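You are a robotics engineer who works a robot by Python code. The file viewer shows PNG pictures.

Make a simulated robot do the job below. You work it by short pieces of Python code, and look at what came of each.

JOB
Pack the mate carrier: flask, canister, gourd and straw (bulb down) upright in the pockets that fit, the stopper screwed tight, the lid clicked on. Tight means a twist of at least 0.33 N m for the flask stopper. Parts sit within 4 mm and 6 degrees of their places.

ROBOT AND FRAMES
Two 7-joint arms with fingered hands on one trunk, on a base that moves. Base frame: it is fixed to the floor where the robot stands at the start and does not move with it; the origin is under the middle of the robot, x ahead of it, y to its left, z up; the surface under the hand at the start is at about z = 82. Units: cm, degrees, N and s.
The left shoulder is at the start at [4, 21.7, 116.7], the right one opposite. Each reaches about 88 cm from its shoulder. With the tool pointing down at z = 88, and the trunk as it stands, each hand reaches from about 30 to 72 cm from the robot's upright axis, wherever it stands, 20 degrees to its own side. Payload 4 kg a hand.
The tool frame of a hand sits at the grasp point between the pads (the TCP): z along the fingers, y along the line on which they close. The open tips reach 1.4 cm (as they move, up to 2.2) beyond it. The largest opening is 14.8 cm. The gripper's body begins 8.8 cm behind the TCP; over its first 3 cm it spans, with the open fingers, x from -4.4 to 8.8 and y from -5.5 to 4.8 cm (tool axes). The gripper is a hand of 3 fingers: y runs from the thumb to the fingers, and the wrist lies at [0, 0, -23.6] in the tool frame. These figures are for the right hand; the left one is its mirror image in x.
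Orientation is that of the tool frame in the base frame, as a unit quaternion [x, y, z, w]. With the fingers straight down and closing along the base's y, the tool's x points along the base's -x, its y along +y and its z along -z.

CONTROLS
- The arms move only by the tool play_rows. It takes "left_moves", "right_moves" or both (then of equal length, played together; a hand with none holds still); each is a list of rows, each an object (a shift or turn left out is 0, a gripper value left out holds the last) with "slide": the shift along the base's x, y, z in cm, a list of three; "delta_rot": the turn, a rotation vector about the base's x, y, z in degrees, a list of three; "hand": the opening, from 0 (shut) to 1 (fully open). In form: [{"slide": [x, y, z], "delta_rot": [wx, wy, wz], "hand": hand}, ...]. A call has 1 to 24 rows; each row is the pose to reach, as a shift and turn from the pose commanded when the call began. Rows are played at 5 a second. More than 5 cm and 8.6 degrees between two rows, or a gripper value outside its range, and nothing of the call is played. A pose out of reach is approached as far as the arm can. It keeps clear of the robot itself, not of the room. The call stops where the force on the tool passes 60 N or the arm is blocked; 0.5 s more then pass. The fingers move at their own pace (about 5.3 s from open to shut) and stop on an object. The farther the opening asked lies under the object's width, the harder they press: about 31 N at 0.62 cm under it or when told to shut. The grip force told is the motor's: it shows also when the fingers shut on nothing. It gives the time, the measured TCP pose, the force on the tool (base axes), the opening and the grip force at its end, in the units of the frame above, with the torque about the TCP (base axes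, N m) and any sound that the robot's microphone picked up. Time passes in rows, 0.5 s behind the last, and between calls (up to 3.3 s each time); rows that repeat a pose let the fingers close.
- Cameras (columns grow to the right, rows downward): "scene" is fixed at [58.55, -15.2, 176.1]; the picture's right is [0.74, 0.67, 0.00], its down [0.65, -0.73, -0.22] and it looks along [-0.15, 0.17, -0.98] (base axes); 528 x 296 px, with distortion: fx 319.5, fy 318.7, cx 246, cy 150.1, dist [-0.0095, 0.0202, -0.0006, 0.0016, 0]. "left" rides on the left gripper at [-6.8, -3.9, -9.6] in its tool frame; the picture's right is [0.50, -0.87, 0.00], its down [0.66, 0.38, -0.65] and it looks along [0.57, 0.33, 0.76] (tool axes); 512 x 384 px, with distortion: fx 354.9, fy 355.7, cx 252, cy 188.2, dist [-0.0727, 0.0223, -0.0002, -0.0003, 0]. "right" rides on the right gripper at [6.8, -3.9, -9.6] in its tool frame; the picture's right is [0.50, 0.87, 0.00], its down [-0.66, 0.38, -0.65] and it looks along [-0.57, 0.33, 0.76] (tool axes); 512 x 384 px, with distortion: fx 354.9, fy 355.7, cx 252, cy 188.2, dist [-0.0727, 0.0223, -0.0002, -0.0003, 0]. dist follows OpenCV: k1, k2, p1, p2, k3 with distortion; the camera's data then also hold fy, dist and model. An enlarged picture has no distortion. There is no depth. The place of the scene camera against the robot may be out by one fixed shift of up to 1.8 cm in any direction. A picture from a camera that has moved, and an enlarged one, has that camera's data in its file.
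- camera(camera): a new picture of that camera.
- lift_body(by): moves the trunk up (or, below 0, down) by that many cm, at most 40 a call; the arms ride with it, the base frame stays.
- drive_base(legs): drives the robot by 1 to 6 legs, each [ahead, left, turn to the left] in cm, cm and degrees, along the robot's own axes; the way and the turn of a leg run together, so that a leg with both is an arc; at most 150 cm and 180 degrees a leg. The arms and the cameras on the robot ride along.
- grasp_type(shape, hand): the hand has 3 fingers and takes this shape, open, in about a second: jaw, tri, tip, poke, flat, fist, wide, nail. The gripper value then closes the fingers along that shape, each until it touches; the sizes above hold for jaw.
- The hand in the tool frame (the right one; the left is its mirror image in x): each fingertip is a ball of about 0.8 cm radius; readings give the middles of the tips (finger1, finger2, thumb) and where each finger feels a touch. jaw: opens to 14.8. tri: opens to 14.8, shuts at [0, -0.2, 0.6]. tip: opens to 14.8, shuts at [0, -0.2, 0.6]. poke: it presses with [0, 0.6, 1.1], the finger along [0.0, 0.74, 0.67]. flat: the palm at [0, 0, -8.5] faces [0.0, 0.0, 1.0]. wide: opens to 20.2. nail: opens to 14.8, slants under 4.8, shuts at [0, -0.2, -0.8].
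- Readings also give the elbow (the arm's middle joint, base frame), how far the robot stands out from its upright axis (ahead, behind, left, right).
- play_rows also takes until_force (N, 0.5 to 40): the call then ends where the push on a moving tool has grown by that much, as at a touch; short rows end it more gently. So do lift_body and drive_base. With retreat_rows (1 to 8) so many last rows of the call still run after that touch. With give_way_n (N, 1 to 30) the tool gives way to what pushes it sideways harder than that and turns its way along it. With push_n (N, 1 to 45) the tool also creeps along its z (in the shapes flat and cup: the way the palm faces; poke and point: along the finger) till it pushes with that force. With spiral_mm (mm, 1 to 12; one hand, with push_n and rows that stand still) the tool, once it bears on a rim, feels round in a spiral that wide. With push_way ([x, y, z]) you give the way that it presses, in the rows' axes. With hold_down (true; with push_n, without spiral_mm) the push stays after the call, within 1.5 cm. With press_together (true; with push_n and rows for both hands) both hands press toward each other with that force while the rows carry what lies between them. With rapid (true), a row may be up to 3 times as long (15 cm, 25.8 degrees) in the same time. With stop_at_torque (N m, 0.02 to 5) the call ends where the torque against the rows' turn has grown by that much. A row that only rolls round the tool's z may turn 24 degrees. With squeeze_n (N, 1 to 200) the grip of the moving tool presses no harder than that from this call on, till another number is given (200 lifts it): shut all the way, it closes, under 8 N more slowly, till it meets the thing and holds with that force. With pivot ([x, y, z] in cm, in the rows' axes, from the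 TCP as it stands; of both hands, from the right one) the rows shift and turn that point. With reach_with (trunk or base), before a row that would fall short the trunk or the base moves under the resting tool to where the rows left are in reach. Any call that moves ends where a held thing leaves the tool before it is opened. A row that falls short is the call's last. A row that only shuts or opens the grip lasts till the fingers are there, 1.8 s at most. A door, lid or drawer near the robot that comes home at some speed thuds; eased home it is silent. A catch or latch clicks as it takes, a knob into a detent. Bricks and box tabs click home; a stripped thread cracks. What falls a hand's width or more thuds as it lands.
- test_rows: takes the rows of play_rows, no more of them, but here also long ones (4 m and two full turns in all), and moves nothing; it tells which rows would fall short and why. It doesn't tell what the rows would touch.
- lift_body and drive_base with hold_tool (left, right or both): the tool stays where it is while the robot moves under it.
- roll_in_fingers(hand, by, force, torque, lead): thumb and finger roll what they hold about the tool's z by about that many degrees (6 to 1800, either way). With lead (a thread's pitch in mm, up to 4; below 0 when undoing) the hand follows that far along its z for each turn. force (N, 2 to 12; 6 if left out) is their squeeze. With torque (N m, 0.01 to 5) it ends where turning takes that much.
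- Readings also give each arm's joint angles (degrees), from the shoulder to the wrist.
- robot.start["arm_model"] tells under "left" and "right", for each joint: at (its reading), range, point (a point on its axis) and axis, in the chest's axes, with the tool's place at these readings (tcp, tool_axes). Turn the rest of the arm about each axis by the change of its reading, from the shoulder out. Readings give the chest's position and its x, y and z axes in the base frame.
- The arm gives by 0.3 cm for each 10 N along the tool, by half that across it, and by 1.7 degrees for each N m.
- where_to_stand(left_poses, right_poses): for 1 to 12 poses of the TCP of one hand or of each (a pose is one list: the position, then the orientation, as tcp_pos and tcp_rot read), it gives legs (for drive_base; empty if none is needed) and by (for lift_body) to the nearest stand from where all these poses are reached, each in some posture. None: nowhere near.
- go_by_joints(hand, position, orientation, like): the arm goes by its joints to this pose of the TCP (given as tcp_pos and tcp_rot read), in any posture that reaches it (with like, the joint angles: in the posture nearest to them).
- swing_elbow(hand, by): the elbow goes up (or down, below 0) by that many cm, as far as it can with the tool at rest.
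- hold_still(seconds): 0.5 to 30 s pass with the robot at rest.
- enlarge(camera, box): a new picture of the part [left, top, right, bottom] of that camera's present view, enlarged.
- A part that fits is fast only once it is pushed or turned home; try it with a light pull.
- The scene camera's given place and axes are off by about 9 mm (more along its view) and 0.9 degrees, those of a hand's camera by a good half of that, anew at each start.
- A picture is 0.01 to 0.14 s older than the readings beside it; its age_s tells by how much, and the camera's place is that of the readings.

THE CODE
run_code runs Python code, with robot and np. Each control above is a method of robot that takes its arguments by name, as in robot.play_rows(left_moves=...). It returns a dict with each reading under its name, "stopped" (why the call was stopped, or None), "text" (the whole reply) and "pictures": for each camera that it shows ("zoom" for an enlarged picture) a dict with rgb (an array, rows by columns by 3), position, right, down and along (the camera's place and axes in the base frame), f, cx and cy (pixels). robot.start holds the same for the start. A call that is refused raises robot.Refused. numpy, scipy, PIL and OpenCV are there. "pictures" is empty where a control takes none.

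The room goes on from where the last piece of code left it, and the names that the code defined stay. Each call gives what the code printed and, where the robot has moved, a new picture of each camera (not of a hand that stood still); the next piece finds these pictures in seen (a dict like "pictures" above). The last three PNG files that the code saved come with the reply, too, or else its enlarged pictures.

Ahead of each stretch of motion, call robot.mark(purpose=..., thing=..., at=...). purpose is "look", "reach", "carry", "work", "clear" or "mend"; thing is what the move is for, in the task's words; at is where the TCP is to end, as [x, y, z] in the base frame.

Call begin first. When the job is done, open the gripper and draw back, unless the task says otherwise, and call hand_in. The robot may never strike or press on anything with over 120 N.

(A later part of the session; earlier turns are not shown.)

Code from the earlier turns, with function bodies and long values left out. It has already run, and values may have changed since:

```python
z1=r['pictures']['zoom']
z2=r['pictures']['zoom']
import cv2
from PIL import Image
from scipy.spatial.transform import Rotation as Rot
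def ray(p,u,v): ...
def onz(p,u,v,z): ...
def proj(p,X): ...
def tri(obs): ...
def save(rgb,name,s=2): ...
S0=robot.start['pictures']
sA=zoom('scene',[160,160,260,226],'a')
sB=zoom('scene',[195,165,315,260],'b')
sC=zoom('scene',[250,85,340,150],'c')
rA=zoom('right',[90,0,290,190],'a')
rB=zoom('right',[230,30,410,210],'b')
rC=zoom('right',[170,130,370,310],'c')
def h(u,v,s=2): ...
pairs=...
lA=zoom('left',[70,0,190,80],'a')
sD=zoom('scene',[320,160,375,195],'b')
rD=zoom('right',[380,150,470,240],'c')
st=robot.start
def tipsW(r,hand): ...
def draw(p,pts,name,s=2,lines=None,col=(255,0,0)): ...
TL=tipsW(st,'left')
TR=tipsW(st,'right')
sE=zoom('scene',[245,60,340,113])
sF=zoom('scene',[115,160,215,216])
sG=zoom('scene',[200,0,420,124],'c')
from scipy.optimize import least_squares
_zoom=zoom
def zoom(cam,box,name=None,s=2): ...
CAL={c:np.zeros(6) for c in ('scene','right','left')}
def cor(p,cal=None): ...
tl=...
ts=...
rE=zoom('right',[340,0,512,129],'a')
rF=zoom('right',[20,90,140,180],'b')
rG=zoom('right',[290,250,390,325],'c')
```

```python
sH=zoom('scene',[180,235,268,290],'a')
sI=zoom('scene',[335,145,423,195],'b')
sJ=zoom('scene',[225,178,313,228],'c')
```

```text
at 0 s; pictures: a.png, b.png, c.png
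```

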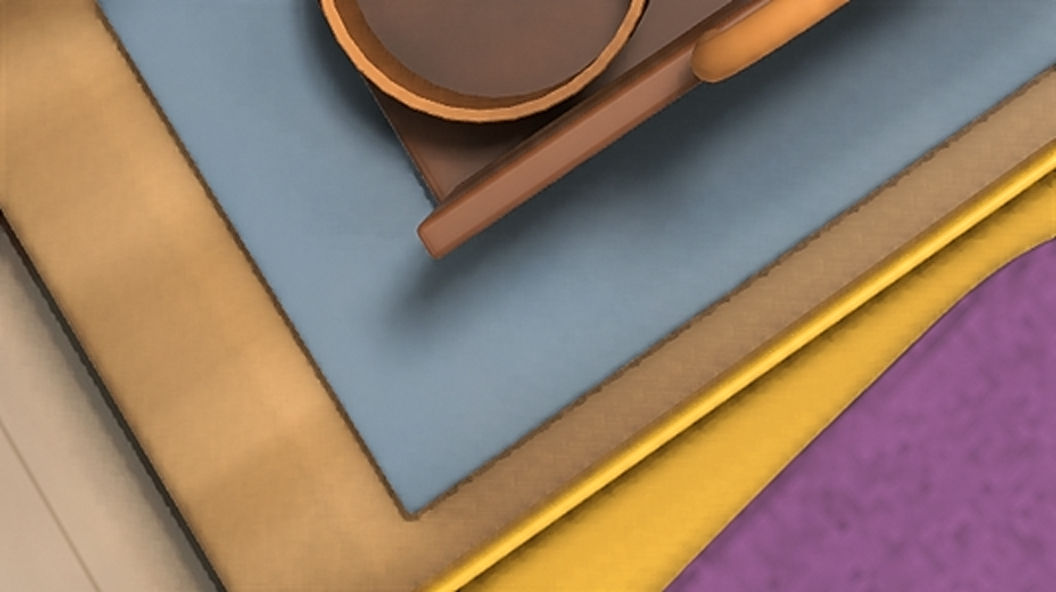

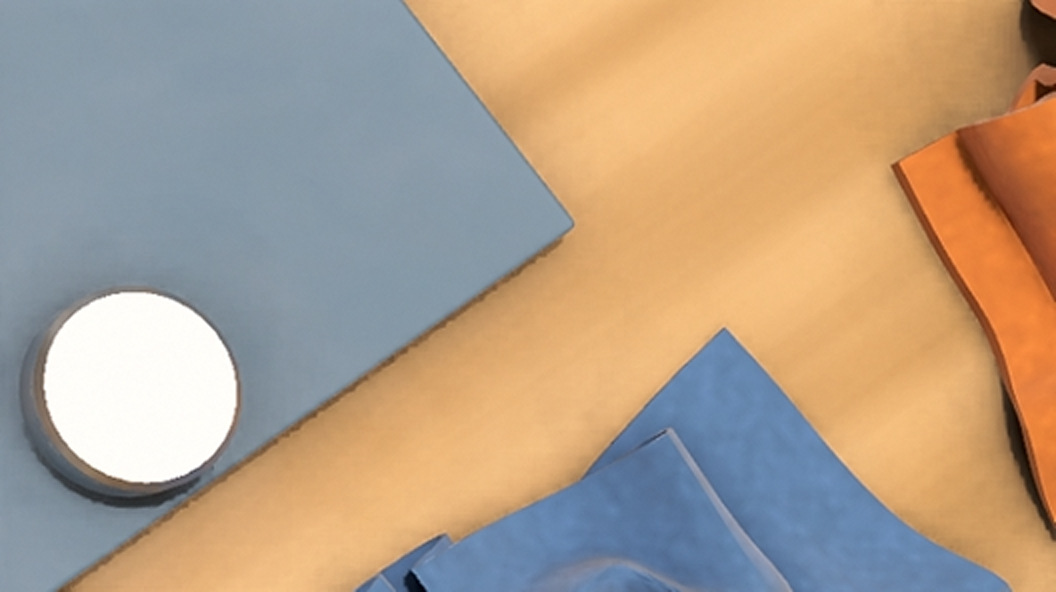

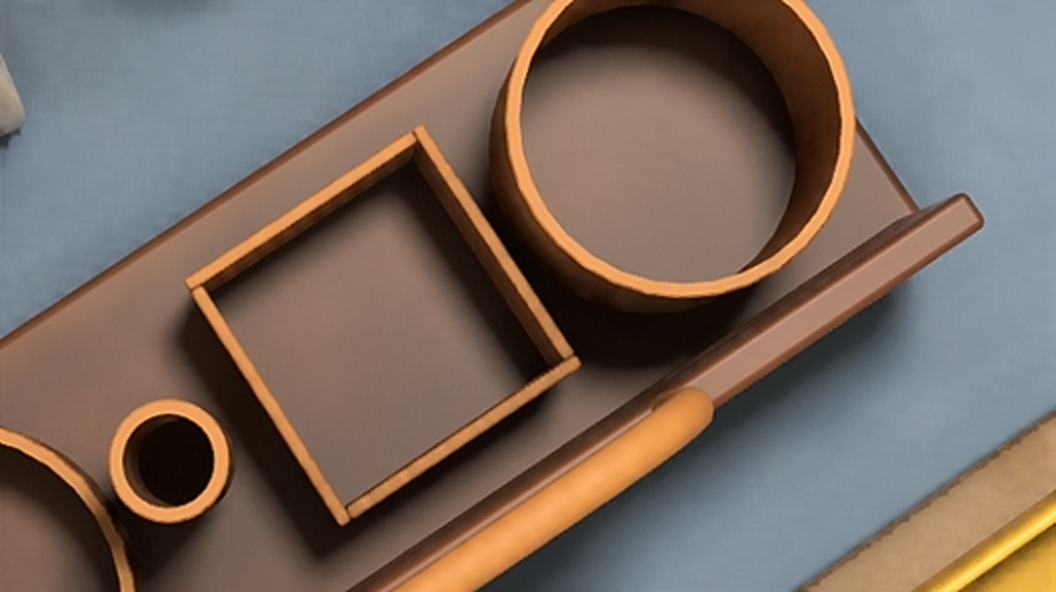

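```python
P={'scene':np.zeros(6),'right':np.zeros(6),'left':np.zeros(6)}
RES=[]   # (name, keys, fn)
def add(name,keys,fn): RES.append((name,keys,fn))
def drop(prefix):
    RES[:]=[r for r in RES if not r[0].startswith(prefix)]
add('prior_s',['scene'],lambda P:P['scene']/np.array([1.2,1.2,1.4,.6,.6,.6]))
add('prior_r',['right'],lambda P:P['right']/np.array([.3,.3,.4,.35,.35,.35]))
add('prior_l',['left'],lambda P:P['left']/np.array([.3,.3,.4,.35,.35,.35]))
def norm_uv(p,uv):
    uv=np.atleast_2d(np.array(uv,float));fx=p['f'];fy=p.get('fy',fx)
    K=np.array([[fx,0,p['cx']],[0,fy,p['cy']],[0,0,1.]])
    d=np.array(p['dist'],float) if p.get('dist') is not None else np.zeros(5)
    return cv2.undistortPoints(uv[:,None],K,d)[:,0]
def camT(p,P):
    if '_R' not in p:
        Rc=np.stack([p['right'],p['down'],p['along']],1).astype(float);U,_,Vt=np.linalg.svd(Rc);p['_R']=U@Vt
    c=P[p['cam']];Rc=p['_R']
    return np.array(p['position'])+Rc@c[:3],Rc@cv2.Rodrigues(np.radians(c[3:]))[0]
def nproj(p,P,X):
    o,R=camT(p,P);c=(np.atleast_2d(X)-o)@R;return c[:,:2]/c[:,2:]
def addpt(name,p,uv,keys,Xf,sig=0.7,s=2):
    n=norm_uv(p,h(*uv,s));sg=np.hypot(sig/p['f'],0.0004)
    add(name,[p['cam']]+keys,lambda P:((nproj(p,P,Xf(P))-n)/sg).ravel())
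def solve(free=None,verbose=True):
    free=free or list(P)
    idx={};n=0
    for k in free: idx[k]=slice(n,n+len(P[k]));n+=len(P[k])
    rs=[r for r in RES if any(k in idx for k in r[1])]
    def unpack(x):
        Q=dict(P)
        for k in free:Q[k]=x[idx[k]]
        return Q
    def f(x):
        Q=unpack(x);return np.concatenate([np.atleast_1d(r[2](Q)) for r in rs])
    def J(x):
        Q=unpack(x);out=[]
        for r in rs:
            b=np.atleast_1d(r[2](Q));M=np.zeros((len(b),n))
            for k in set(r[1]):
                if k in idx:
                    for i in range(len(Q[k])):
                        Q2=dict(Q);v=Q[k].copy();v[i]+=1e-4;Q2[k]=v
                        M[:,idx[k].start+i]=(np.atleast_1d(r[2](Q2))-b)/1e-4
            out.append(M)
        return np.vstack(out)
    s=least_squares(f,np.concatenate([np.array(P[k],float) for k in free]),J,loss='soft_l1',f_scale=1.5,max_nfev=40)
    P.update(unpack(s.x))
    Jm=J(s.x);sd=np.sqrt(np.diag(np.linalg.pinv(Jm.T@Jm)))
    SD={k:sd[idx[k]] for k in free}
    if verbose:
        for k in free: print(k,P[k],'+-',SD[k])
        bad=[(r[0],round(float(np.sqrt(np.mean(np.atleast_1d(r[2](P))**2))),1)) for r in rs]
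        print([b for b in bad if b[1]>1.3])
    return SD
P['grid']=np.array([24.4,62.6,-14.,20.])
def gridX(P,i,j):
    g=P['grid'];a=np.radians(g[2]);return np.array([g[0]+g[3]*(i*np.cos(a)-j*np.sin(a)),g[1]+g[3]*(i*np.sin(a)+j*np.cos(a)),0])
def addtile(p,uv,sig=0.6):
    X=onz(cor(p),*h(*uv),0)-gridX(P,0,0);a=np.radians(P['grid'][2])
    i=round((X[0]*np.cos(a)+X[1]*np.sin(a))/20);j=round((-X[0]*np.sin(a)+X[1]*np.cos(a))/20)
    addpt('tile%s%d,%d'%(p['cam'],i,j),p,uv,['grid'],lambda P:gridX(P,i,j),sig)
for u in tl: addtile(S0['left'],u)
for u in ts: addtile(sG,u)
for u in [(418,271),(583,494),(223,7)]: addtile(rE,u)
addtile(lA,(733,652))
def addfree(name,obs,sig=0.8):
    P[name]=tri([(cor(o[0]),*h(*o[1:])) for o in obs])[0]
    for o in obs: addpt(name+'_'+o[0]['cam'],o[0],o[1:],[name],lambda P:P[name],sig)
for k in ('strawtip',): addfree(k,[(sC,218,517),(rD,288,166)],1.2)
addfree('cloth',[(sI,724,328),(rG,525,679)])
addfree('rest1',[(sC,327,420),(rD,496,321)],1.0);addfree('rest2',[(sC,349,453),(rD,418,367)],1.0);addfree('rest4',[(sC,565,309),(rD,689,633)],1.0)
P['mat']=np.array([55,-3,82,-13.,15,30.])
def rectX(m,i,j):
    a=np.radians(m[3]);hx=m[4];hy=m[5] if len(m)>5 else m[4]
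    return np.array([m[0]+i*hx*np.cos(a)-j*hy*np.sin(a),m[1]+i*hx*np.sin(a)+j*hy*np.cos(a),m[2]])
def addrect(k,p,uv,i,j,sig=1.0): addpt('%s%d%d%s'%(k,i,j,p['cam']),p,uv,[k],lambda P:rectX(P[k],i,j),sig)
addrect('mat',sH,(411,515),1,-1);addrect('mat',rF,(324,336),1,-1,1.5)
addrect('mat',sI,(575,225),1,1);addrect('mat',rG,(654,612),1,1)
addrect('mat',sE,(843,281),-1,1,2);addrect('mat',lA,(291,460),-1,1,1.5)
P['sq']=np.array([58,-11,88,-14,3.3])
addrect('sq',sJ,(185,281),-1,-1);addrect('sq',sJ,(422,124),-1,1);addrect('sq',sJ,(582,364),1,1);addrect('sq',sJ,(341,527),1,-1)
addrect('sq',rC,(415,201),-1,-1);addrect('sq',rC,(586,328),-1,1);addrect('sq',rC,(425,444),1,1)
addpt('tipL3',sE,(163,478),[],lambda P:TL[2],5);addpt('tipL1',sE,(879,258),[],lambda P:TL[0],5)
addpt('tipR2',sF,(940,287),[],lambda P:TR[1],5);addpt('tipR3',sF,(250,510),[],lambda P:TR[2],5)
CAL=P
sd=solve()
```

```text
scene [-0.54  0.5   0.73 -0.66 -0.88 -0.42] +- [0.19 0.2  0.28 0.15 0.12 0.18]
right [ 0.12 -0.07 -0.71  0.48 -0.15  0.41] +- [0.13 0.24 0.18 0.13 0.16 0.17]
left [ 0.1   0.04  0.   -0.33 -0.27 -0.03] +- [0.17 0.19 0.26 0.16 0.16 0.18]
grid [ 24.04  63.59 -13.72  19.94] +- [0.38 0.37 0.19 0.05]
strawtip [45.8   2.44 85.21] +- [0.13 0.14 0.34]
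cloth [80.76 22.8  81.56] +- [0.2  0.2  0.33]
rest1 [46.32  7.09 85.42] +- [0.13 0.15 0.33]
rest2 [47.54  6.76 85.42] +- [0.13 0.14 0.33]
rest4 [49.53 15.04 85.4 ] +- [0.15 0.16 0.33]
mat [ 54.75  -3.2   82.64 -13.55  14.97  29.49] +- [0.14 0.13 0.33 0.2  0.09 0.13]
sq [ 57.2  -12.07  88.98 -14.18   3.23] +- [0.12 0.11 0.32 0.33 0.02]
[]
at 0 s; pictures: none, as the robot has not moved
```

```python
from scipy.ndimage import map_coordinates,gaussian_filter
def circ(c,r,a=None,z=None):
    a=np.radians(np.arange(0,361,6) if a is None else np.array(a,float))
    return np.stack([c[0]+r*np.cos(a),c[1]+r*np.sin(a),np.full(len(a),c[2] if z is None else z)],1)
def zoom_at(cam,X,half,name=None,base=None):
    b=base or robot.camera(camera=cam)['pictures'][cam];b['cam']=cam
    q=proj(cor(b),X)[0];d=np.dot(np.array(X)-b['position'],b['along']);hh=half*b['f']/d
    H,W=b['rgb'].shape[:2];hh=min(max(hh,H/12),H/2);hw=hh*W/H
    x0=np.clip(q[0]-hw,0,W-2*hw);y0=np.clip(q[1]-hh,0,H-2*hh)
    return zoom(cam,[x0,y0,x0+2*hw,y0+2*hh],name)
def edges(p,X,Xn,w,sign=0,thr=6):
    # X points, Xn neighbours giving the outward direction
    pc=cor(p);q=proj(pc,X);qn=proj(pc,Xn)
    t=np.gradient(q,axis=0);n=np.stack([t[:,1],-t[:,0]],1);n/=np.linalg.norm(n,axis=1)[:,None]
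    n*=np.sign(np.sum(n*(qn-q),1))[:,None]
    if '_g' not in p: p['_g']=gaussian_filter(np.array(p['rgb'],float),(0.7,0.7,0))
    im=p['_g'];H,W=im.shape[:2];ss=np.arange(-w,w+.01,0.25);out=[]
    for a,b in zip(q,n):
        pts=a+ss[:,None]*b
        if pts.min()<1 or pts[:,0].max()>W-2 or pts[:,1].max()>H-2: continue
        v=np.stack([map_coordinates(im[...,c],[pts[:,1],pts[:,0]],order=1) for c in range(3)],1)
        g=gaussian_filter(np.gradient(v,0.25,axis=0),(2,0))
        m=np.linalg.norm(g,axis=1) if sign==0 else sign*g.sum(1)/1.73
        i=int(np.argmax(m))
        if m[i]>thr and 0<i<len(ss)-1:
            d=0.5*(m[i-1]-m[i+1])/(m[i-1]-2*m[i]+m[i+1]-1e-9);out.append(a+(ss[i]+0.25*d)*b)
    return np.array(out)
EDG={}
def addcirc(name,p,keys,cf,w=3,sign=0,ang=None,thr=6,uv=None,sig=None):
    # cf(P)->(centre,r)
    drop(name);c,r=cf(P)
    if uv is None: uv=edges(p,circ(c,r,ang),circ(c,r+.1,ang),w,sign,thr)
    if len(uv)<3: print('few',name);return
    n=norm_uv(p,uv);D=np.c_[n,np.ones(len(n))];EDG[name]=(p,uv,cf)
    sg=(sig or np.hypot(0.4/p['f'],0.0002))*np.sqrt(max(len(uv)/8,1))
    def fn(P):
        c,r=cf(P);o,R=camT(p,P);d=D@R.T;X=o+d*((c[2]-o[2])/d[:,2])[:,None]
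        a=np.degrees(np.arctan2(X[:,1]-c[1],X[:,0]-c[0]))
        q=nproj(p,P,circ(c,r,a));t=nproj(p,P,circ(c,r,a+.5))-q;t/=np.linalg.norm(t,axis=1)[:,None]
        e=n-q;return (e[:,0]*t[:,1]-e[:,1]*t[:,0])/sg
    add(name,[p['cam']]+keys,fn)
def ring(k,i): return lambda P:(P[k][:3],P[k][3+i])
def show(p,name,lines=None,pts=None):
    draw(cor(p),pts,name,2,lines)
def showedges(ps,name):
    ims=[]
    for p in ps:
        im=cv2.resize(np.array(p['rgb'],np.uint8),None,fx=1,fy=1)
        for k,(pp,uv,cf) in EDG.items():
            if pp is p:
                for q in uv: cv2.circle(im,(int(round(q[0])),int(round(q[1]))),1,(255,0,255),-1)
        ims.append(cv2.copyMakeBorder(im,0,384-im.shape[0],0,528-im.shape[1],cv2.BORDER_CONSTANT))
    while len(ims)%3: ims.append(ims[0]*0)
    Image.fromarray(np.vstack([np.hstack(ims[i:i+3]) for i in range(0,len(ims),3)])).save(name+'.png')
def T(*obs): return tri([(cor(o[0]),*h(*o[1:])) for o in obs])
def Z(p,u,v,z): return onz(cor(p),*h(u,v),z)
for k,(a,b) in pairs.items(): print(k,*T(a,b))
def rad(p,c,u,v): return np.linalg.norm(Z(p,u,v,c[2])-c)
c=T(*pairs['canrim'])[0];P['can']=np.r_[c,rad(sA,c,589,173),rad(sA,c,600,173)]
c=T(*pairs['flaskrim'])[0];P['fl']=np.r_[c,rad(sA,c,300,391),rad(sA,c,312,391)]
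c=T(*pairs['tube'])[0];P['tube']=np.r_[c,rad(sJ,c,214,461),rad(sJ,c,229,461)]
c=T(*pairs['pocketL'])[0];P['pL']=np.r_[c,rad(sB,c,779,145),rad(sB,c,788,145)]
c=T(*pairs['gourd'])[0];P['go']=np.r_[c,2.75,3.3]
c=T((sD,503,300),(rG,395,380))[0];P['lid']=np.r_[c,rad(sD,c,641,300)]
for k in ('can','fl','tube','pL','go','lid'):print(k,P[k])
sK=zoom_at('scene',P['go'][:3]-[0,0,3],6,'a');sL=zoom_at('scene',[54.5,-24,86],6,'b')
```

```text
sq0 [ 53.39 -14.4   88.91] [np.float64(0.015032590885014617), np.float64(0.015032590885014942)]
sq1 [54.87 -8.2  88.99] [np.float64(0.03723812444148522), np.float64(0.03723812444149945)]
sq2 [61.07 -9.73 88.99] [np.float64(0.0014941252910471666), np.float64(0.001494125291053786)]
base [55.65  1.15 83.33] [np.float64(0.034596026466098), np.float64(0.03459602646609523)]
wall [65.12 -1.66 92.51] [np.float64(0.01169256951728987), np.float64(0.011692569517295484)]
can1 [ 42.56 -12.01  91.66] [np.float64(0.016115749542509893), np.float64(0.01611574954250855)]
can0 [ 40.44 -16.8   91.72] [np.float64(0.009130729078615845), np.float64(0.00913072907860917)]
can2 [ 47.41 -14.13  91.55] [np.float64(0.033160905750007186), np.float64(0.03316090575000381)]
canrim [ 43.88 -15.5   92.97] [np.float64(0.016542106515220183), np.float64(0.016542106515218518)]
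flaskrim [ 43.89 -24.6  102.9 ] [np.float64(0.046671066671111344), np.float64(0.04667106667111977)]
tube [ 55.86 -17.48  92.25] [np.float64(0.033573537350607065), np.float64(0.03357353735060621)]
pocketL [59.11 -4.5  91.61] [np.float64(0.010136751334511421), np.float64(0.010136751334525544)]
gourd [45.65 -5.73 91.05] [np.float64(0.0996323490114216), np.float64(0.09963234901141468)]
lid [70.66 11.04 84.08] [np.float64(0.11027230132969984), np.float64(0.11027230132971115)]
strawtip [45.78  2.47 85.15] [np.float64(0.00841004611633952), np.float64(0.008410046116344928)]
can [ 43.88 -15.5   92.97   1.77   2.09]
fl [ 43.89 -24.6  102.9    1.81   2.11]
tube [ 55.86 -17.48  92.25   0.93   1.25]
pL [59.11 -4.5  91.61  3.52  3.9 ]
go [45.65 -5.73 91.05  2.75  3.3 ]
lid [70.65 11.07 84.31  2.32]
at 0 s; pictures: a.png, b.png
```

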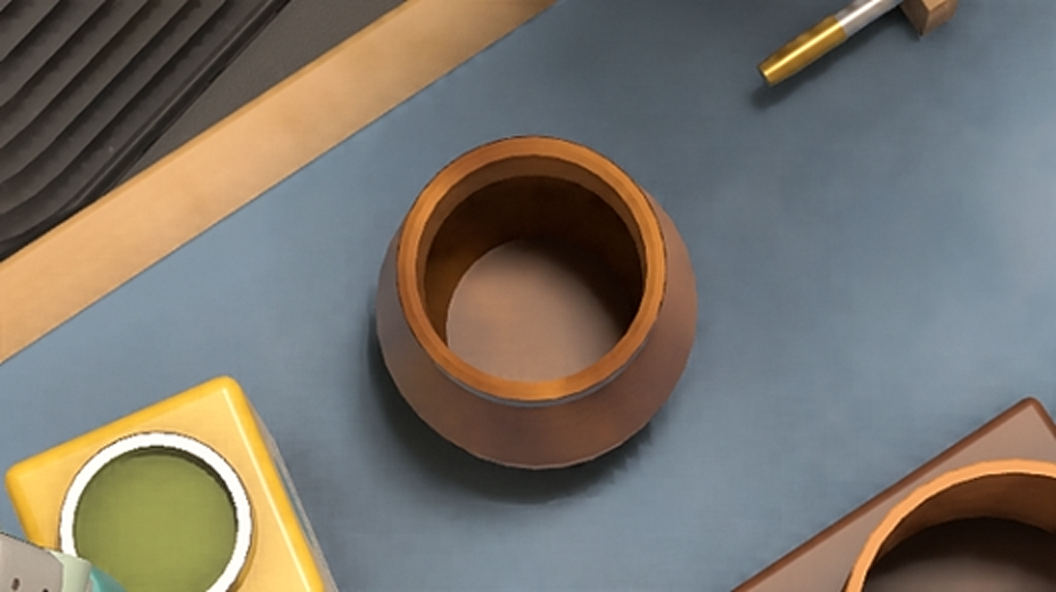

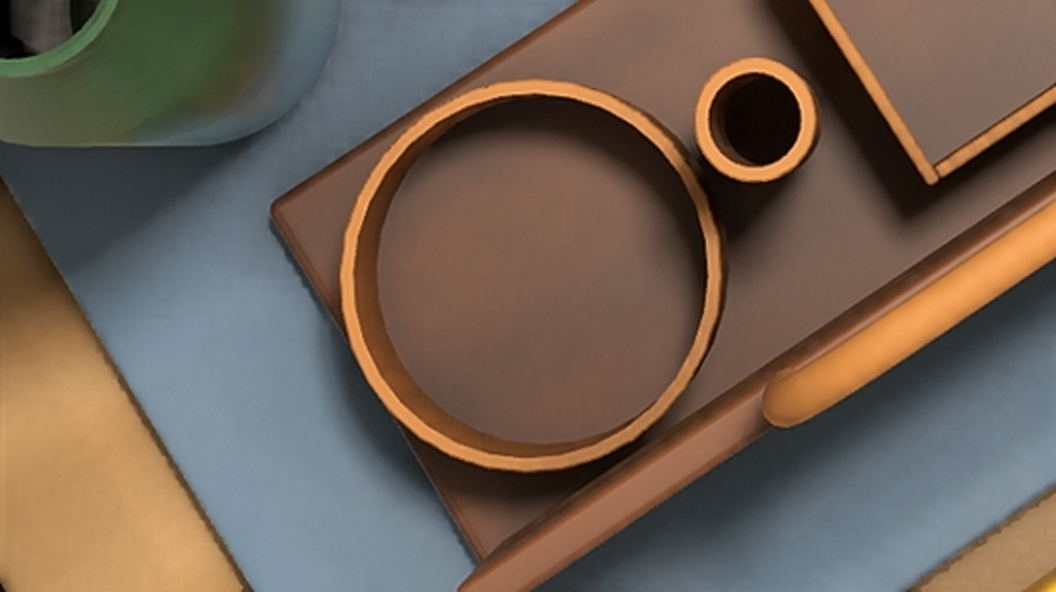

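```python
c=T((sK,531,268),(rB,681,606))[0];P['go']=np.r_[c,rad(sK,c,645,268),rad(sK,c,664,268)]
c=Z(sL,532,275,88.);P['pR']=np.r_[c,rad(sL,c,708,275),rad(sL,c,723,275)]
add('pRz',['pR'],lambda P:(P['pR'][2]-88)/1.0)
c=T((sE,788,415),(lA,443,155))[0];P['st']=np.r_[c,rad(sE,c,873,415)];print(P['st'])
def fitall(w):
    for k,ps in (('can',(sA,rB)),('tube',(sJ,rC)),('pL',(sB,sJ,rC)),('go',(sK,rB)),('pR',(sL,))):
        for j,p in enumerate(ps):
            addcirc('c_%s_i%d'%(k,j),p,[k],ring(k,0),w,1);addcirc('c_%s_o%d'%(k,j),p,[k],ring(k,1),w,-1)
    for j,p in enumerate((sA,rA)):
        addcirc('c_fl_i%d'%j,p,['fl'],ring('fl',0),w,1)
    addcirc('c_fl_o1',rA,['fl'],ring('fl',1),w,-1,ang=np.arange(-70,71,5))
    addcirc('c_lid0',sD,['lid'],ring('lid',0),w,-1);addcirc('c_lid1',rG,['lid'],ring('lid',0),w,0)
    addcirc('c_st0',sE,['st'],ring('st',0),w,-1,ang=np.arange(-120,90,5));addcirc('c_st1',lA,['st'],ring('st',0),w+3,-1,thr=3)
fitall(4);solve(verbose=False);fitall(2.5);sd=solve()
showedges([sA,rB,sJ,rC,sK,sL,rA,sD,rG,sE,lA],'a')
print('gourd belly', np.linalg.norm(Z(sK,376,315,86.5)-Z(sK,698,310,86.5))/2)
```

```text
[49.17 21.85 89.07  2.26]
scene [-0.8   0.42  0.79 -0.75 -0.68 -0.44] +- [0.15 0.16 0.28 0.11 0.1  0.18]
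right [ 0.2  -0.03 -0.73  0.27 -0.27  0.33] +- [0.12 0.22 0.17 0.09 0.14 0.15]
left [ 0.01  0.14  0.01 -0.12 -0.35 -0.1 ] +- [0.13 0.15 0.25 0.11 0.15 0.18]
grid [ 24.54  63.66 -13.68  19.94] +- [0.32 0.3  0.19 0.05]
strawtip [45.9   2.41 85.41] +- [0.12 0.14 0.31]
cloth [80.79 22.7  81.91] +- [0.19 0.2  0.3 ]
rest1 [46.41  7.05 85.62] +- [0.12 0.14 0.3 ]
rest2 [47.63  6.71 85.63] +- [0.12 0.14 0.3 ]
rest4 [49.62 14.97 85.61] +- [0.14 0.16 0.3 ]
mat [ 54.85  -3.19  82.94 -13.6   14.93  29.42] +- [0.12 0.12 0.3  0.19 0.07 0.12]
sq [ 57.26 -12.07  89.2  -14.21   3.23] +- [0.11 0.11 0.29 0.33 0.02]
can [ 43.97 -15.49  93.31   1.77   2.04] +- [0.11 0.1  0.28 0.01 0.01]
fl [ 43.96 -24.55 103.13   1.77   2.09] +- [0.11 0.11 0.26 0.01 0.01]
tube [ 55.86 -17.5   92.55   0.98   1.29] +- [0.11 0.11 0.28 0.01 0.01]
pL [59.16 -4.55 92.06  3.52  3.82] +- [0.11 0.11 0.28 0.02 0.02]
go [45.79 -5.6  91.28  2.57  2.97] +- [0.1  0.1  0.28 0.01 0.01]
lid [70.69 10.98 84.66  2.29] +- [0.14 0.15 0.29 0.01]
pR [ 54.35 -23.42  88.     3.94   4.22] +- [0.12 0.15 1.   0.05 0.05]
st [49.05 22.96 86.71  2.27] +- [0.16 0.27 0.55 0.03]
[('mat-11scene', 1.4)]
gourd belly 3.790199684161672
at 0 s; pictures: a.png
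```

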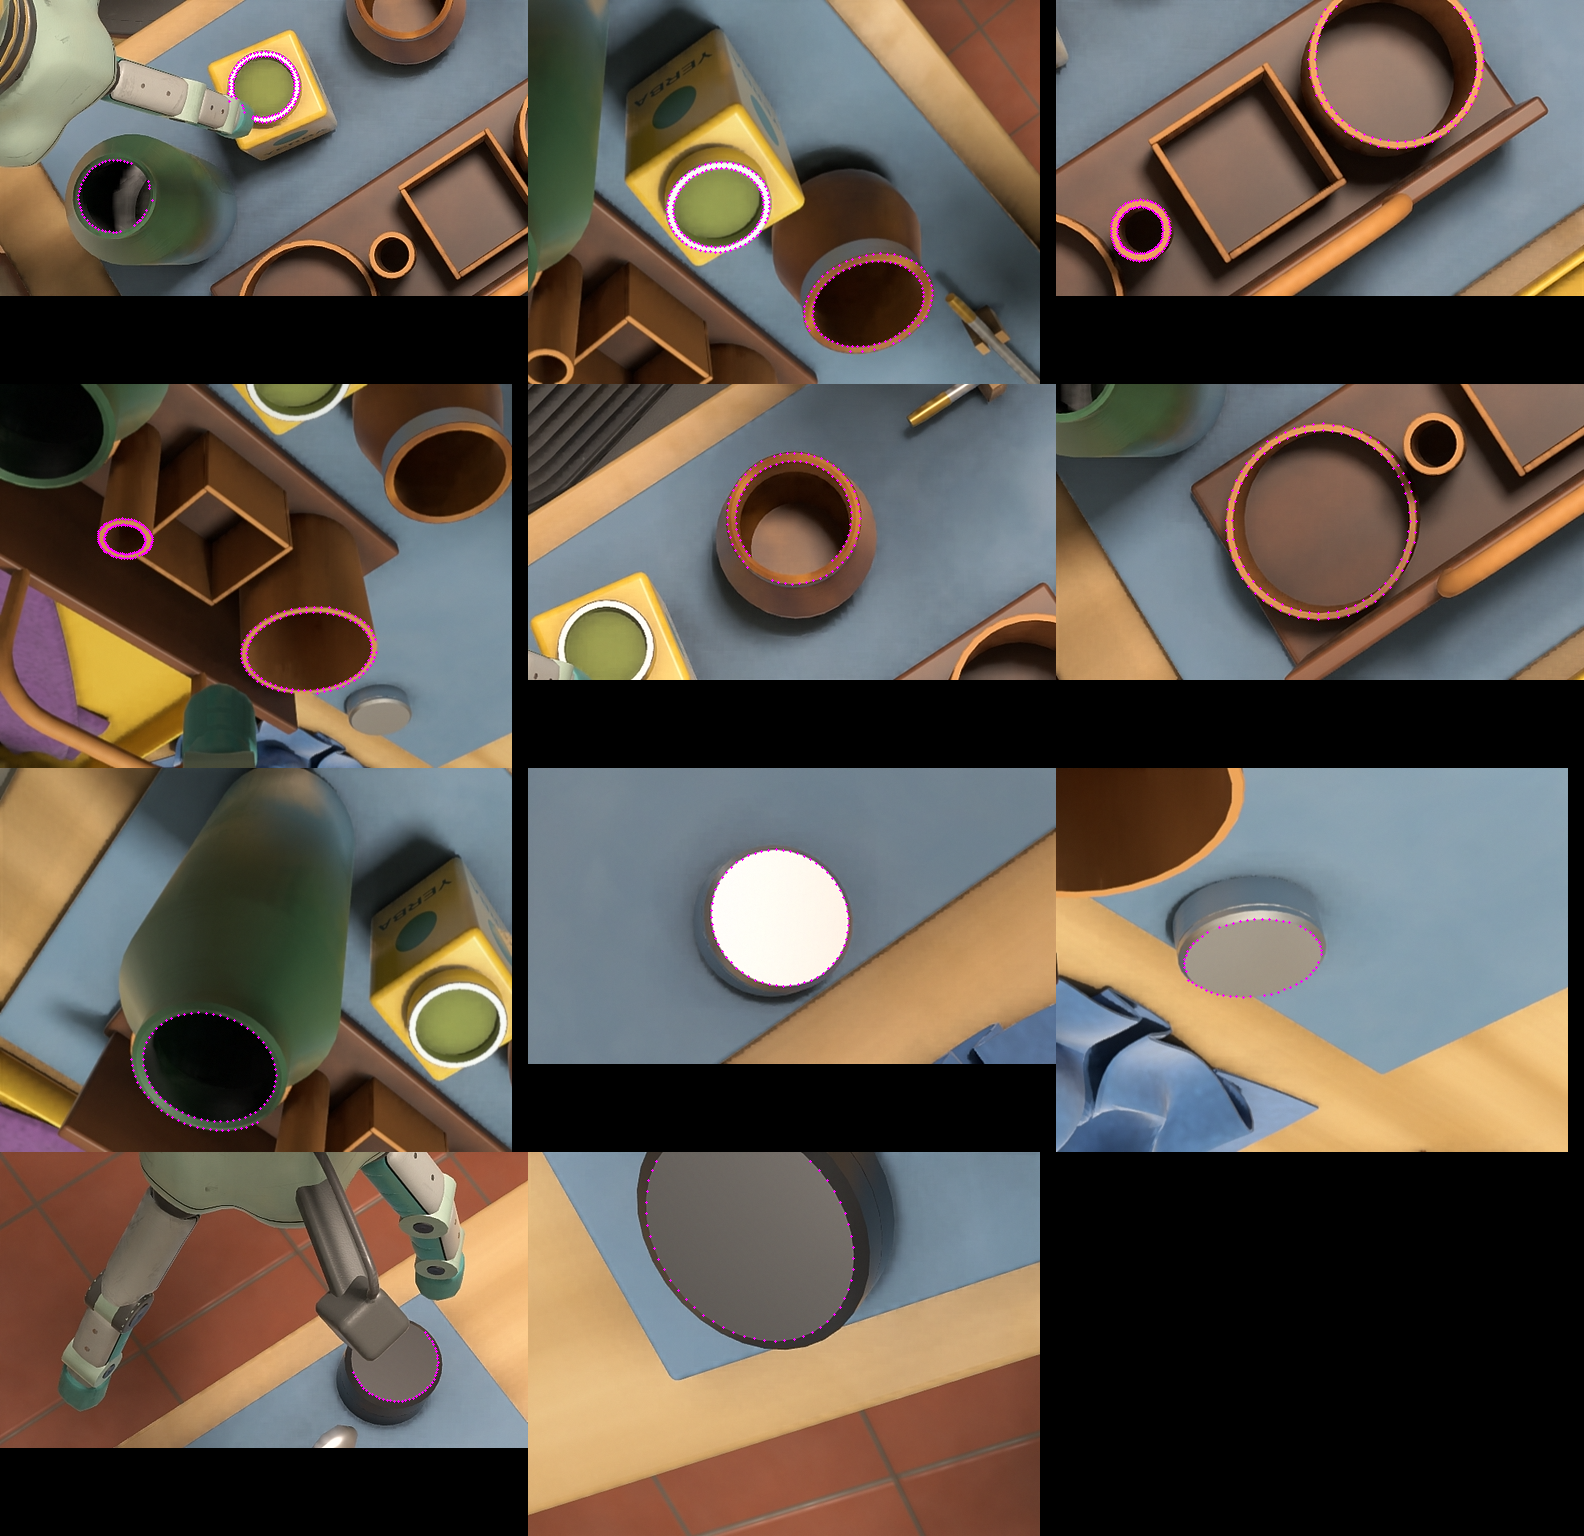

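```python
zm=P['mat'][2];f=P['fl'];g=P['go']
L=[circ(f,3.3,z=zm),circ(f,3.3,z=98.5),circ(f,2.09,z=101.5),circ(g,3.75,z=86),circ(g,3.75,z=87.5),circ(g,2.97,z=90.3),circ(g,2.7,z=zm),circ(P['pR'],4.22),circ(P['pL'],3.82,z=zm+.8),circ(P['lid'],2.5,z=zm)]
cp=[T(*pairs[k])[0] for k in ('can0','can1','can2')];print(cp)
print('handle',T((sB,440,470),(S0['right'],318,445)),T((sB,575,385),(S0['right'],410,612)))
print('canister edges', [Z(sA,*u,91.9) for u in [(430,124),(570,62),(590,70),(655,215),(640,240),(500,300)]])
print('straw',Z(sC,218,517,85.4),Z(sC,655,228,85.4),Z(sC,612,226,85.4),Z(sC,640,268,85.4),Z(sC,580,278,85.4),Z(sC,430,365,85.4),Z(sC,441,382,85.4))
print('table',[onz(cor(S0['scene']),*h(*u,3),82.5) for u in [(1184,91),(620,888),(430,600),(540,505),(1584,550)]])
print('fridge',[onz(cor(S0['scene']),*h(*u,3),0) for u in [(458,652),(520,780),(560,860)]])
show(S0['right'],'a',L);show(sA,'b',L);show(sL,'c',[circ(P['pR'],3.94,z=zm+.8)])
```

```text
[array([ 40.54, -16.77,  91.87]), array([ 42.65, -12.  ,  91.82]), array([ 47.48, -14.12,  91.73])]
handle (array([ 60.15, -21.2 ,  93.38]), [np.float64(0.11380735333303096), np.float64(0.1138073533330318)]) (array([ 61.46, -14.93, 100.43]), [np.float64(0.38794755722681745), np.float64(0.38794755722682767)])
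canister edges [array([ 40.61, -16.39,  91.9 ]), array([ 42.38, -12.27,  91.9 ]), array([ 42.98, -12.05,  91.9 ]), array([ 47.34, -13.86,  91.9 ]), array([ 47.52, -14.69,  91.9 ]), array([ 45.71, -18.7 ,  91.9 ])]
straw [45.94  2.38 85.4 ] [49.96 19.11 85.4 ] [48.88 18.22 85.4 ] [50.48 17.74 85.4 ] [49.26 16.18 85.4 ] [47.61 10.71 85.4 ] [48.24 10.52 85.4 ]
table [array([52.42, 59.24, 82.5 ]), array([ 63.42, -39.02,  82.5 ]), array([ 31.96, -32.8 ,  82.5 ]), array([ 33.25, -19.06,  82.5 ]), array([109.92,  45.17,  82.5 ])]
fridge [array([ 19.16, -50.83,   0.  ]), array([ 43.01, -58.76,   0.  ]), array([ 57.42, -63.36,   0.  ])]
at 0 s; pictures: a.png, b.png, c.png
```

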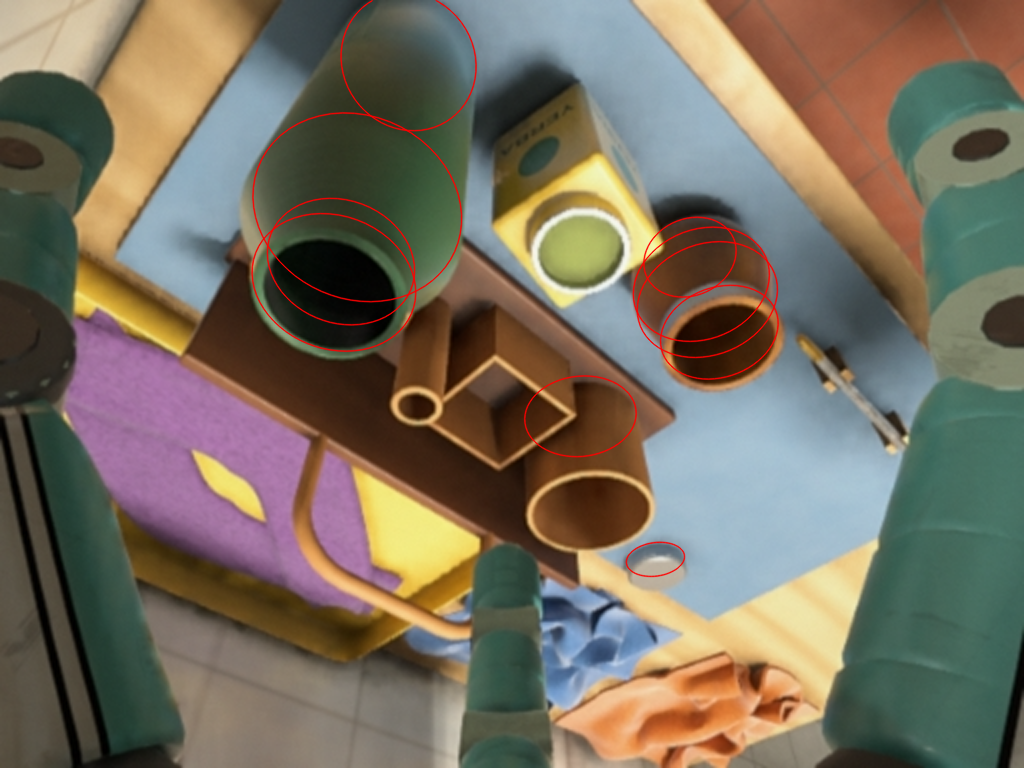

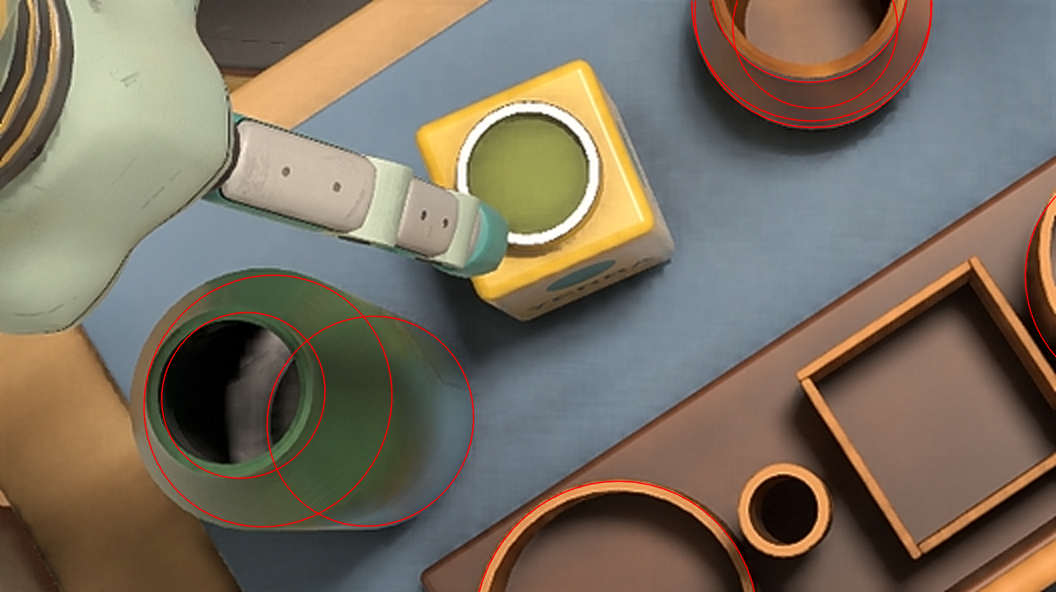

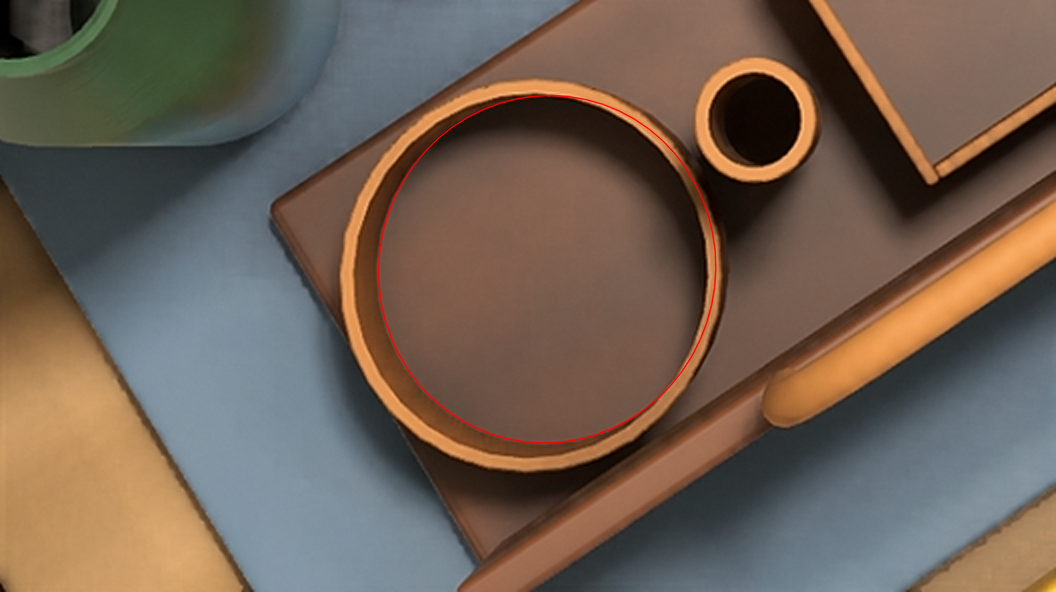

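```python
R0=Rot.from_quat([0,1,0,0])
def down(psi): return Rot.from_euler('z',psi,degrees=True)*R0
def side(az):  # left hand, fingers pointing to azimuth az, tool x down
    a=np.radians(az);z=np.array([np.cos(a),np.sin(a),0]);x=np.array([0,0,-1.]);return Rot.from_matrix(np.stack([x,np.cross(z,x),z],1))
def pose(X,R): return [float(v) for v in list(X)+list(R.as_quat())]
rp=[pose([45.8,-5.6,92],down(16)),pose([54.35,-23.4,92.7],down(16)),pose([70.7,11,85],down(-83)),pose([70.7,11,95],down(-83)),pose([44,-15.5,94],down(-83)),pose([57.3,-12,95],down(16)),pose([57.3,-12,106],down(16)),pose([49,23,86],down(60)),pose([44,-24.5,104],down(60)),pose([44,-24.5,104],down(-120)),pose([59.2,-4.5,116],down(-90)),pose([44,-24.5,116],down(-120))]
lp=[pose([47.7,9.8,86],down(-103.5)),pose([55.9,-17.5,95.3],side(-58)),pose([55.9,-17.5,104],side(-58)),pose([45.3,-24,92],side(-70))]
print(robot.where_to_stand(left_poses=lp,right_poses=rp)['text'])
print(robot.where_to_stand(right_poses=rp)['text'])
def sh(ps,b):
    Rb=Rot.from_euler('z',b[2],degrees=True).inv()
    return [pose(Rb.apply(np.array(p[:3])-[b[0],b[1],0]),Rb*Rot.from_quat(p[3:])) for p in ps]
for b in [(9,8,0),(9,10,0),(8,6,5),(7,4,8),(8,10,3),(10,13,0)]:
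    print(b,robot.where_to_stand(left_poses=sh(lp,b),right_poses=sh(rp,b))['text'])
```

```text
legs: [[15.0, 15.0, 0.0], [0.0, 0.0, -15.0]]
by: 0.0
legs: [[15.0, 22.5, 0.0]]
by: 0.0
(9, 8, 0) legs: [[7.5, 0.0, 0.0], [0.0, 0.0, 15.0]]
by: -20.0
(9, 10, 0) legs: [[7.5, 7.5, 0.0]]
by: -10.0
(8, 6, 5) legs: [[7.5, 7.5, 0.0], [0.0, 0.0, -15.0]]
by: 0.0
(7, 4, 8) legs: [[7.5, 15.0, 0.0], [0.0, 0.0, -15.0]]
by: 0.0
(8, 10, 3) legs: [[7.5, 7.5, 0.0], [0.0, 0.0, -15.0]]
by: 0.0
(10, 13, 0) legs: []
by: 0.0
at 0 s; pictures: scene
```

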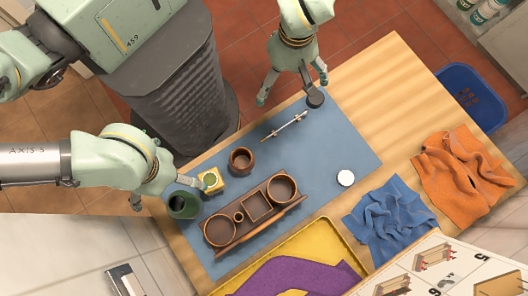

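```python
AM=st['arm_model']
def fk(hand,q):
    m=AM[hand];R=np.eye(3);t=np.zeros(3);pts=[]
    for i in range(7):
        p=np.array(m['point'][i]);a=np.array(m['axis'][i]);a=a/np.linalg.norm(a);pts.append(R@p+t)
        Ri=cv2.Rodrigues(a*np.radians(q[i]-m['at'][i]))[0]
        t=t+R@(p-Ri@p);R=R@Ri
    return R@np.array(m['tcp'])+t,R@np.array(m['tool_axes']).T,np.array(pts)
def ik(hand,X,Rt,q0,chest,hd=0,w=0.004):
    Rb=Rot.from_euler('z',hd,degrees=True);Xc=Rb.inv().apply(np.array(X)-chest);Rm=(Rb.inv()*Rt).as_matrix()
    rg=np.array(AM[hand]['range']);q0=np.clip(q0,rg[:,0]+.6,rg[:,1]-.6)
    def f(q):
        x,R,_=fk(hand,q);return np.r_[x-Xc,30*cv2.Rodrigues(R@Rm.T)[0].ravel(),w*(q-q0)]
    s=least_squares(f,q0,bounds=(rg[:,0]+.5,rg[:,1]-.5));x,R,pts=fk(hand,s.x)
    return s.x,np.linalg.norm(s.fun[:6]),Rb.apply(pts)+chest
for b in [(10,13,0),(10.5,15,0),(9,10,0),(11,16,-5)]:
    print(b)
    print(' R',[int(robot.where_to_stand(right_poses=[p])['legs']==[]) for p in sh(rp,b)],' L',[int(robot.where_to_stand(left_poses=[p])['legs']==[]) for p in sh(lp,b)])
def follow(hand,ps,q,chest,hd=0,start=None,n=8):
    from scipy.spatial.transform import Slerp
    prev=start
    for p in ps:
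        if prev is None: prev=p
        sl=Slerp([0,1],Rot.from_quat([prev[3:],p[3:]]))
        for s in np.linspace(0,1,n+1)[1:]:
            q,e,pts=ik(hand,np.array(prev[:3])*(1-s)+np.array(p[:3])*s,sl(s),q,chest,hd)
        print(np.array(p[:3]),q.round(0),round(e,2),'elbow',pts[3].round(0));prev=p
    return q
ch=np.array([10.43,13,116.56])
follow('right',rp,np.array(st['right_joint angles']),ch,start=pose(np.array(st['right_tcp_pos'])+[10,13,0],down(0)))
follow('left',lp,np.array(st['left_joint angles']),ch,start=pose(np.array(st['left_tcp_pos'])+[10,13,0],down(0)))
```

```text
(10, 13, 0)
 R [1, 1, 0, 0, 1, 1, 1, 1, 1, 1, 1, 1]  L [1, 1, 1, 1]
(10.5, 15, 0)
 R [1, 1, 0, 0, 1, 1, 1, 1, 1, 1, 1, 1]  L [1, 1, 1, 1]
(9, 10, 0)
 R [1, 1, 0, 0, 1, 1, 1, 0, 1, 1, 1, 1]  L [1, 1, 1, 1]
(11, 16, -5)
 R [1, 1, 0, 0, 1, 1, 1, 1, 1, 1, 1, 1]  L [1, 1, 1, 1]
[45.8 -5.6 92. ] [ -56.  146.   41.  133. -102.   60.  144.] 0.0 elbow [ 41. -27. 133.]
[ 54.35 -23.4   92.7 ] [-49. 129.  28. 109. -91.  68.  94.] 0.0 elbow [ 34. -36. 130.]
[70.7 11.  85. ] [-65. 146.  38.  91. -49.  45. 171.] 22.75 elbow [ 44. -27. 128.]
[70.7 11.  95. ] [-65. 146.  53.  84. -65.  68. 171.] 20.43 elbow [ 44. -27. 128.]
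[ 44.  -15.5  94. ] [-30. 146.  -6. 126. -43.  32. 171.] 7.23 elbow [ 32. -29. 141.]
[ 57.3 -12.   95. ] [-52. 146.  33. 107. -80.  62. 106.] 0.0 elbow [ 40. -27. 134.]
[ 57.3 -12.  106. ] [-40. 146.  36. 103. -74.  78.  93.] 0.0 elbow [ 36. -27. 139.]
[49. 23. 86.] [ -65.  146.   58.  131. -102.   51.  109.] 21.39 elbow [ 44. -27. 129.]
[ 44.  -24.5 104. ] [ -34.  108.   46.  125. -107.  110.   41.] 0.0 elbow [ 23. -43. 126.]
[ 44.  -24.5 104. ] [ -65.  105.   92.  112. -144.  163.  171.] 9.03 elbow [ 25. -43. 122.]
[ 59.2  -4.5 116. ] [ -65.  146.   96.   83. -130.  149.  171.] 3.9 elbow [ 43. -26. 130.]
[ 44.  -24.5 116. ] [ -48.  111.   82.  104. -137.  163.  171.] 4.98 elbow [ 26. -42. 127.]
[47.7  9.8 86. ] [  92.    7. -106.  110. -119.   88. -117.] 0.0 elbow [ 51.  36. 117.]
[ 55.9 -17.5  95.3] [  13.  -22.  -39.   94. -163.   39. -132.] 0.0 elbow [24. 19. 85.]
[ 55.9 -17.5 104. ] [  21.  -22.  -38.   99. -163.   48. -128.] 2.82 elbow [28. 19. 87.]
[ 45.3 -24.   92. ] [  10.  -20.  -53.   91. -155.   32. -133.] 0.0 elbow [21. 20. 84.]
at 0 s; pictures: scene
```

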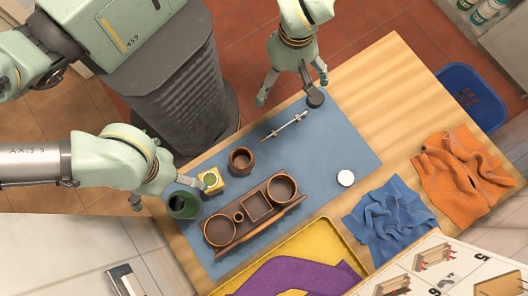

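```python
def ik2(hand,X,Rt,q0,chest,hd=0,ez=None,we=0.05):
    Rb=Rot.from_euler('z',hd,degrees=True);Xc=Rb.inv().apply(np.array(X)-chest);Rm=(Rb.inv()*Rt).as_matrix()
    rg=np.array(AM[hand]['range']);q0=np.clip(q0,rg[:,0]+2.1,rg[:,1]-2.1)
    def f(q):
        x,R,pts=fk(hand,q);return np.r_[x-Xc,30*cv2.Rodrigues(R@Rm.T)[0].ravel(),0.001*(q-q0),we*(pts[3][2]+chest[2]-ez)]
    s=least_squares(f,q0,bounds=(rg[:,0]+2,rg[:,1]-2));x,R,pts=fk(hand,s.x)
    return s.x,np.linalg.norm(s.fun[:6]),Rb.apply(pts)+chest
def sideR(az):
    a=np.radians(az);z=np.array([np.cos(a),np.sin(a),0]);x=np.array([0,0,1.]);return Rot.from_matrix(np.stack([x,np.cross(z,x),z],1))
rp=[pose([45.8,-5.6,92],down(16)),pose([54.35,-23.4,92.7],down(16)),pose([70.7,11,85],down(97)),pose([44,-15.5,94],down(97)),pose([57.3,-12,95],down(16)),pose([44,-24.5,101],down(60)),pose([59.2,-4.5,114],down(60)),pose([49,23,86],down(200)),pose([59.2,-4.5,106],down(240)),pose([59.2,-4.5,106],down(100)),pose([59.2,-4.5,106],down(-40))]
lp=[pose([47.7,9.8,86],down(-103.5)),pose([55.9,-17.5,95.3],side(-58)),pose([55.9,-17.5,104],side(-58)),pose([60,-3.6,95],side(-50)),pose([45.3,-24,92],side(-80))]
for b in [(12,20,-8),(12,19,-10),(12,20,-4)]:
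    print(b,' R',[int(robot.where_to_stand(right_poses=[p])['legs']==[]) for p in sh(rp,b)],' L',[int(robot.where_to_stand(left_poses=[p])['legs']==[]) for p in sh(lp,b)])
b=(12,20,-8);ch=np.array([12.4,20,116.56])
q=np.array([115.8,30.1,-89.4,103.9,-106.3,120.5,110])
for p in rp:
    q,e,pts=ik2('right',p[:3],Rot.from_quat(p[3:]),q,ch,-8,ez=122);print(np.array(p[:3]),q.round(0),round(e,2),pts[3].round(0))
for ez in (125,110,95):
  q=np.array(st['left_joint angles'])
  for p in lp:
    q,e,pts=ik2('left',p[:3],Rot.from_quat(p[3:]),q,ch,-8,ez=ez);print('L',np.array(p[:3]),q.round(0),round(e,2),pts[3].round(0))
qa=np.array(st['right_joint angles']);qb,e,_=ik2('right',[45.8,-5.6,106],down(16),np.array([115.8,30.1,-89.4,103.9,-106.3,120.5,110]),ch,-8,ez=128)
print(qb)
Rb=Rot.from_euler('z',-8,degrees=True)
for s in np.linspace(0,1,9):
    x,R,pts=fk('right',qa*(1-s)+qb*s);print(Rb.apply(x)+ch,Rb.apply(R[:,2]),'elb',Rb.apply(pts[3])+ch)
```

```text
(12, 20, -8)  R [1, 1, 0, 1, 1, 1, 1, 1, 1, 1, 1]  L [1, 1, 1, 1, 1]
(12, 19, -10)  R [1, 1, 0, 1, 1, 1, 1, 1, 1, 1, 1]  L [1, 1, 1, 1, 1]
(12, 20, -4)  R [1, 1, 0, 1, 1, 1, 1, 1, 1, 1, 1]  L [1, 1, 0, 1, 1]
[45.8 -5.6 92. ] [ 104.   48. -110.  131. -117.   91.  120.] 0.0 [ 35. -31. 122.]
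[ 54.35 -23.4   92.7 ] [ 108.   59. -117.   99. -110.   92.   76.] 0.0 [ 29. -34. 122.]
[70.7 11.  85. ] [ 101.   -6. -142.   56.  -63.   68.    9.] 0.0 [ 49.  -1. 122.]
[ 44.  -15.5  94. ] [ 111.   65. -115.  129. -115.   96.   18.] 0.0 [ 25. -36. 122.]
[ 57.3 -12.   95. ] [ 103.   46. -106.  102. -113.   99.   90.] 0.0 [ 36. -30. 122.]
[ 44.  -24.5 101. ] [ 120.   74. -110.  117. -117.  115.   26.] 0.0 [ 19. -38. 122.]
[ 59.2  -4.5 114. ] [ 101.   31.  -68.   88. -153.  162.   11.] 0.01 [ 42. -22. 124.]
[49. 23. 86.] [ 100.   -3. -114.  105. -107.   75.  -34.] 0.0 [ 49.  -2. 122.]
[ 59.2  -4.5 106. ] [  99.   35.  -80.   95. -129.  131. -144.] 0.0 [ 41. -25. 122.]
[ 59.2  -4.5 106. ] [  98.   35.  -79.   95. -130.  133.   -5.] 0.0 [ 41. -24. 122.]
[ 59.2  -4.5 106. ] [  98.   35.  -79.   95. -130.  133.  135.] 0.0 [ 41. -24. 122.]
L [47.7  9.8 86. ] [ 105.   -2. -121.  108. -101.   65.  -99.] 0.0 [ 54.  32. 125.]
L [ 55.9 -17.5  95.3] [  16.  -21.  -40.   87. -162.   27. -124.] 2.62 [28. 25. 85.]
L [ 55.9 -17.5 104. ] [  24.  -21.  -39.   92. -162.   37. -122.] 5.41 [33. 24. 87.]
L [60.  -3.6 95. ] [   4.  -21.  -23.  107. -162.   44. -143.] 1.11 [22. 26. 83.]
L [ 45.3 -24.   92. ] [  30.  -15.  -67.   80. -162.   17.  -93.] 0.11 [36. 26. 88.]
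L [47.7  9.8 86. ] [  80.    6.  -92.  108. -136.  110. -118.] 0.0 [ 55.  37. 110.]
L [ 55.9 -17.5  95.3] [  16.  -21.  -40.   87. -162.   27. -124.] 2.62 [28. 25. 85.]
L [ 55.9 -17.5 104. ] [  24.  -21.  -39.   92. -162.   37. -122.] 5.41 [33. 24. 87.]
L [60.  -3.6 95. ] [   4.  -21.  -23.  107. -162.   44. -143.] 1.11 [22. 26. 83.]
L [ 45.3 -24.   92. ] [  30.  -15.  -67.   80. -162.   17.  -94.] 0.07 [35. 26. 88.]
L [47.7  9.8 86. ] [  66.    5.  -77.  108. -162.  137. -139.] 0.02 [ 52.  36. 102.]
L [ 55.9 -17.5  95.3] [  16.  -21.  -40.   87. -162.   27. -124.] 2.62 [28. 25. 85.]
L [ 55.9 -17.5 104. ] [  24.  -21.  -39.   93. -162.   37. -122.] 5.41 [33. 24. 87.]
L [60.  -3.6 95. ] [   4.  -21.  -23.  107. -162.   43. -143.] 1.11 [22. 26. 83.]
L [ 45.3 -24.   92. ] [  30.  -15.  -67.   80. -162.   17.  -94.] 0.02 [35. 26. 87.]
[ 115.84   48.57  -96.23  125.73 -104.22  110.87  106.42]
[ 47.66  -7.   108.96] [ 0.01 -0.   -1.  ] elb [ 27.11 -22.77 143.21]
[ 44.56 -17.24 112.39] [ 0.12  0.02 -0.99] elb [ 16.68 -28.14 141.95]
[ 40.46 -23.   111.71] [ 0.19  0.12 -0.97] elb [  8.88 -32.53 136.38]
[ 38.43 -24.02 108.32] [ 0.23  0.27 -0.94] elb [  5.61 -35.82 128.45]
[ 39.19 -21.11 104.82] [ 0.22  0.42 -0.88] elb [  7.41 -37.89 120.84]
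[ 41.42 -15.87 102.96] [ 0.14  0.5  -0.85] elb [ 13.33 -38.54 116.05]
[ 43.49 -10.32 102.87] [ 0.04  0.47 -0.88] elb [ 21.25 -37.56 115.71]
[ 44.82  -6.45 103.91] [-0.03  0.3  -0.95] elb [ 28.57 -34.85 120.05]
[ 45.8  -5.6 106. ] [-0. -0. -1.] elb [ 32.98 -30.38 127.98]
at 0 s; pictures: scene
```

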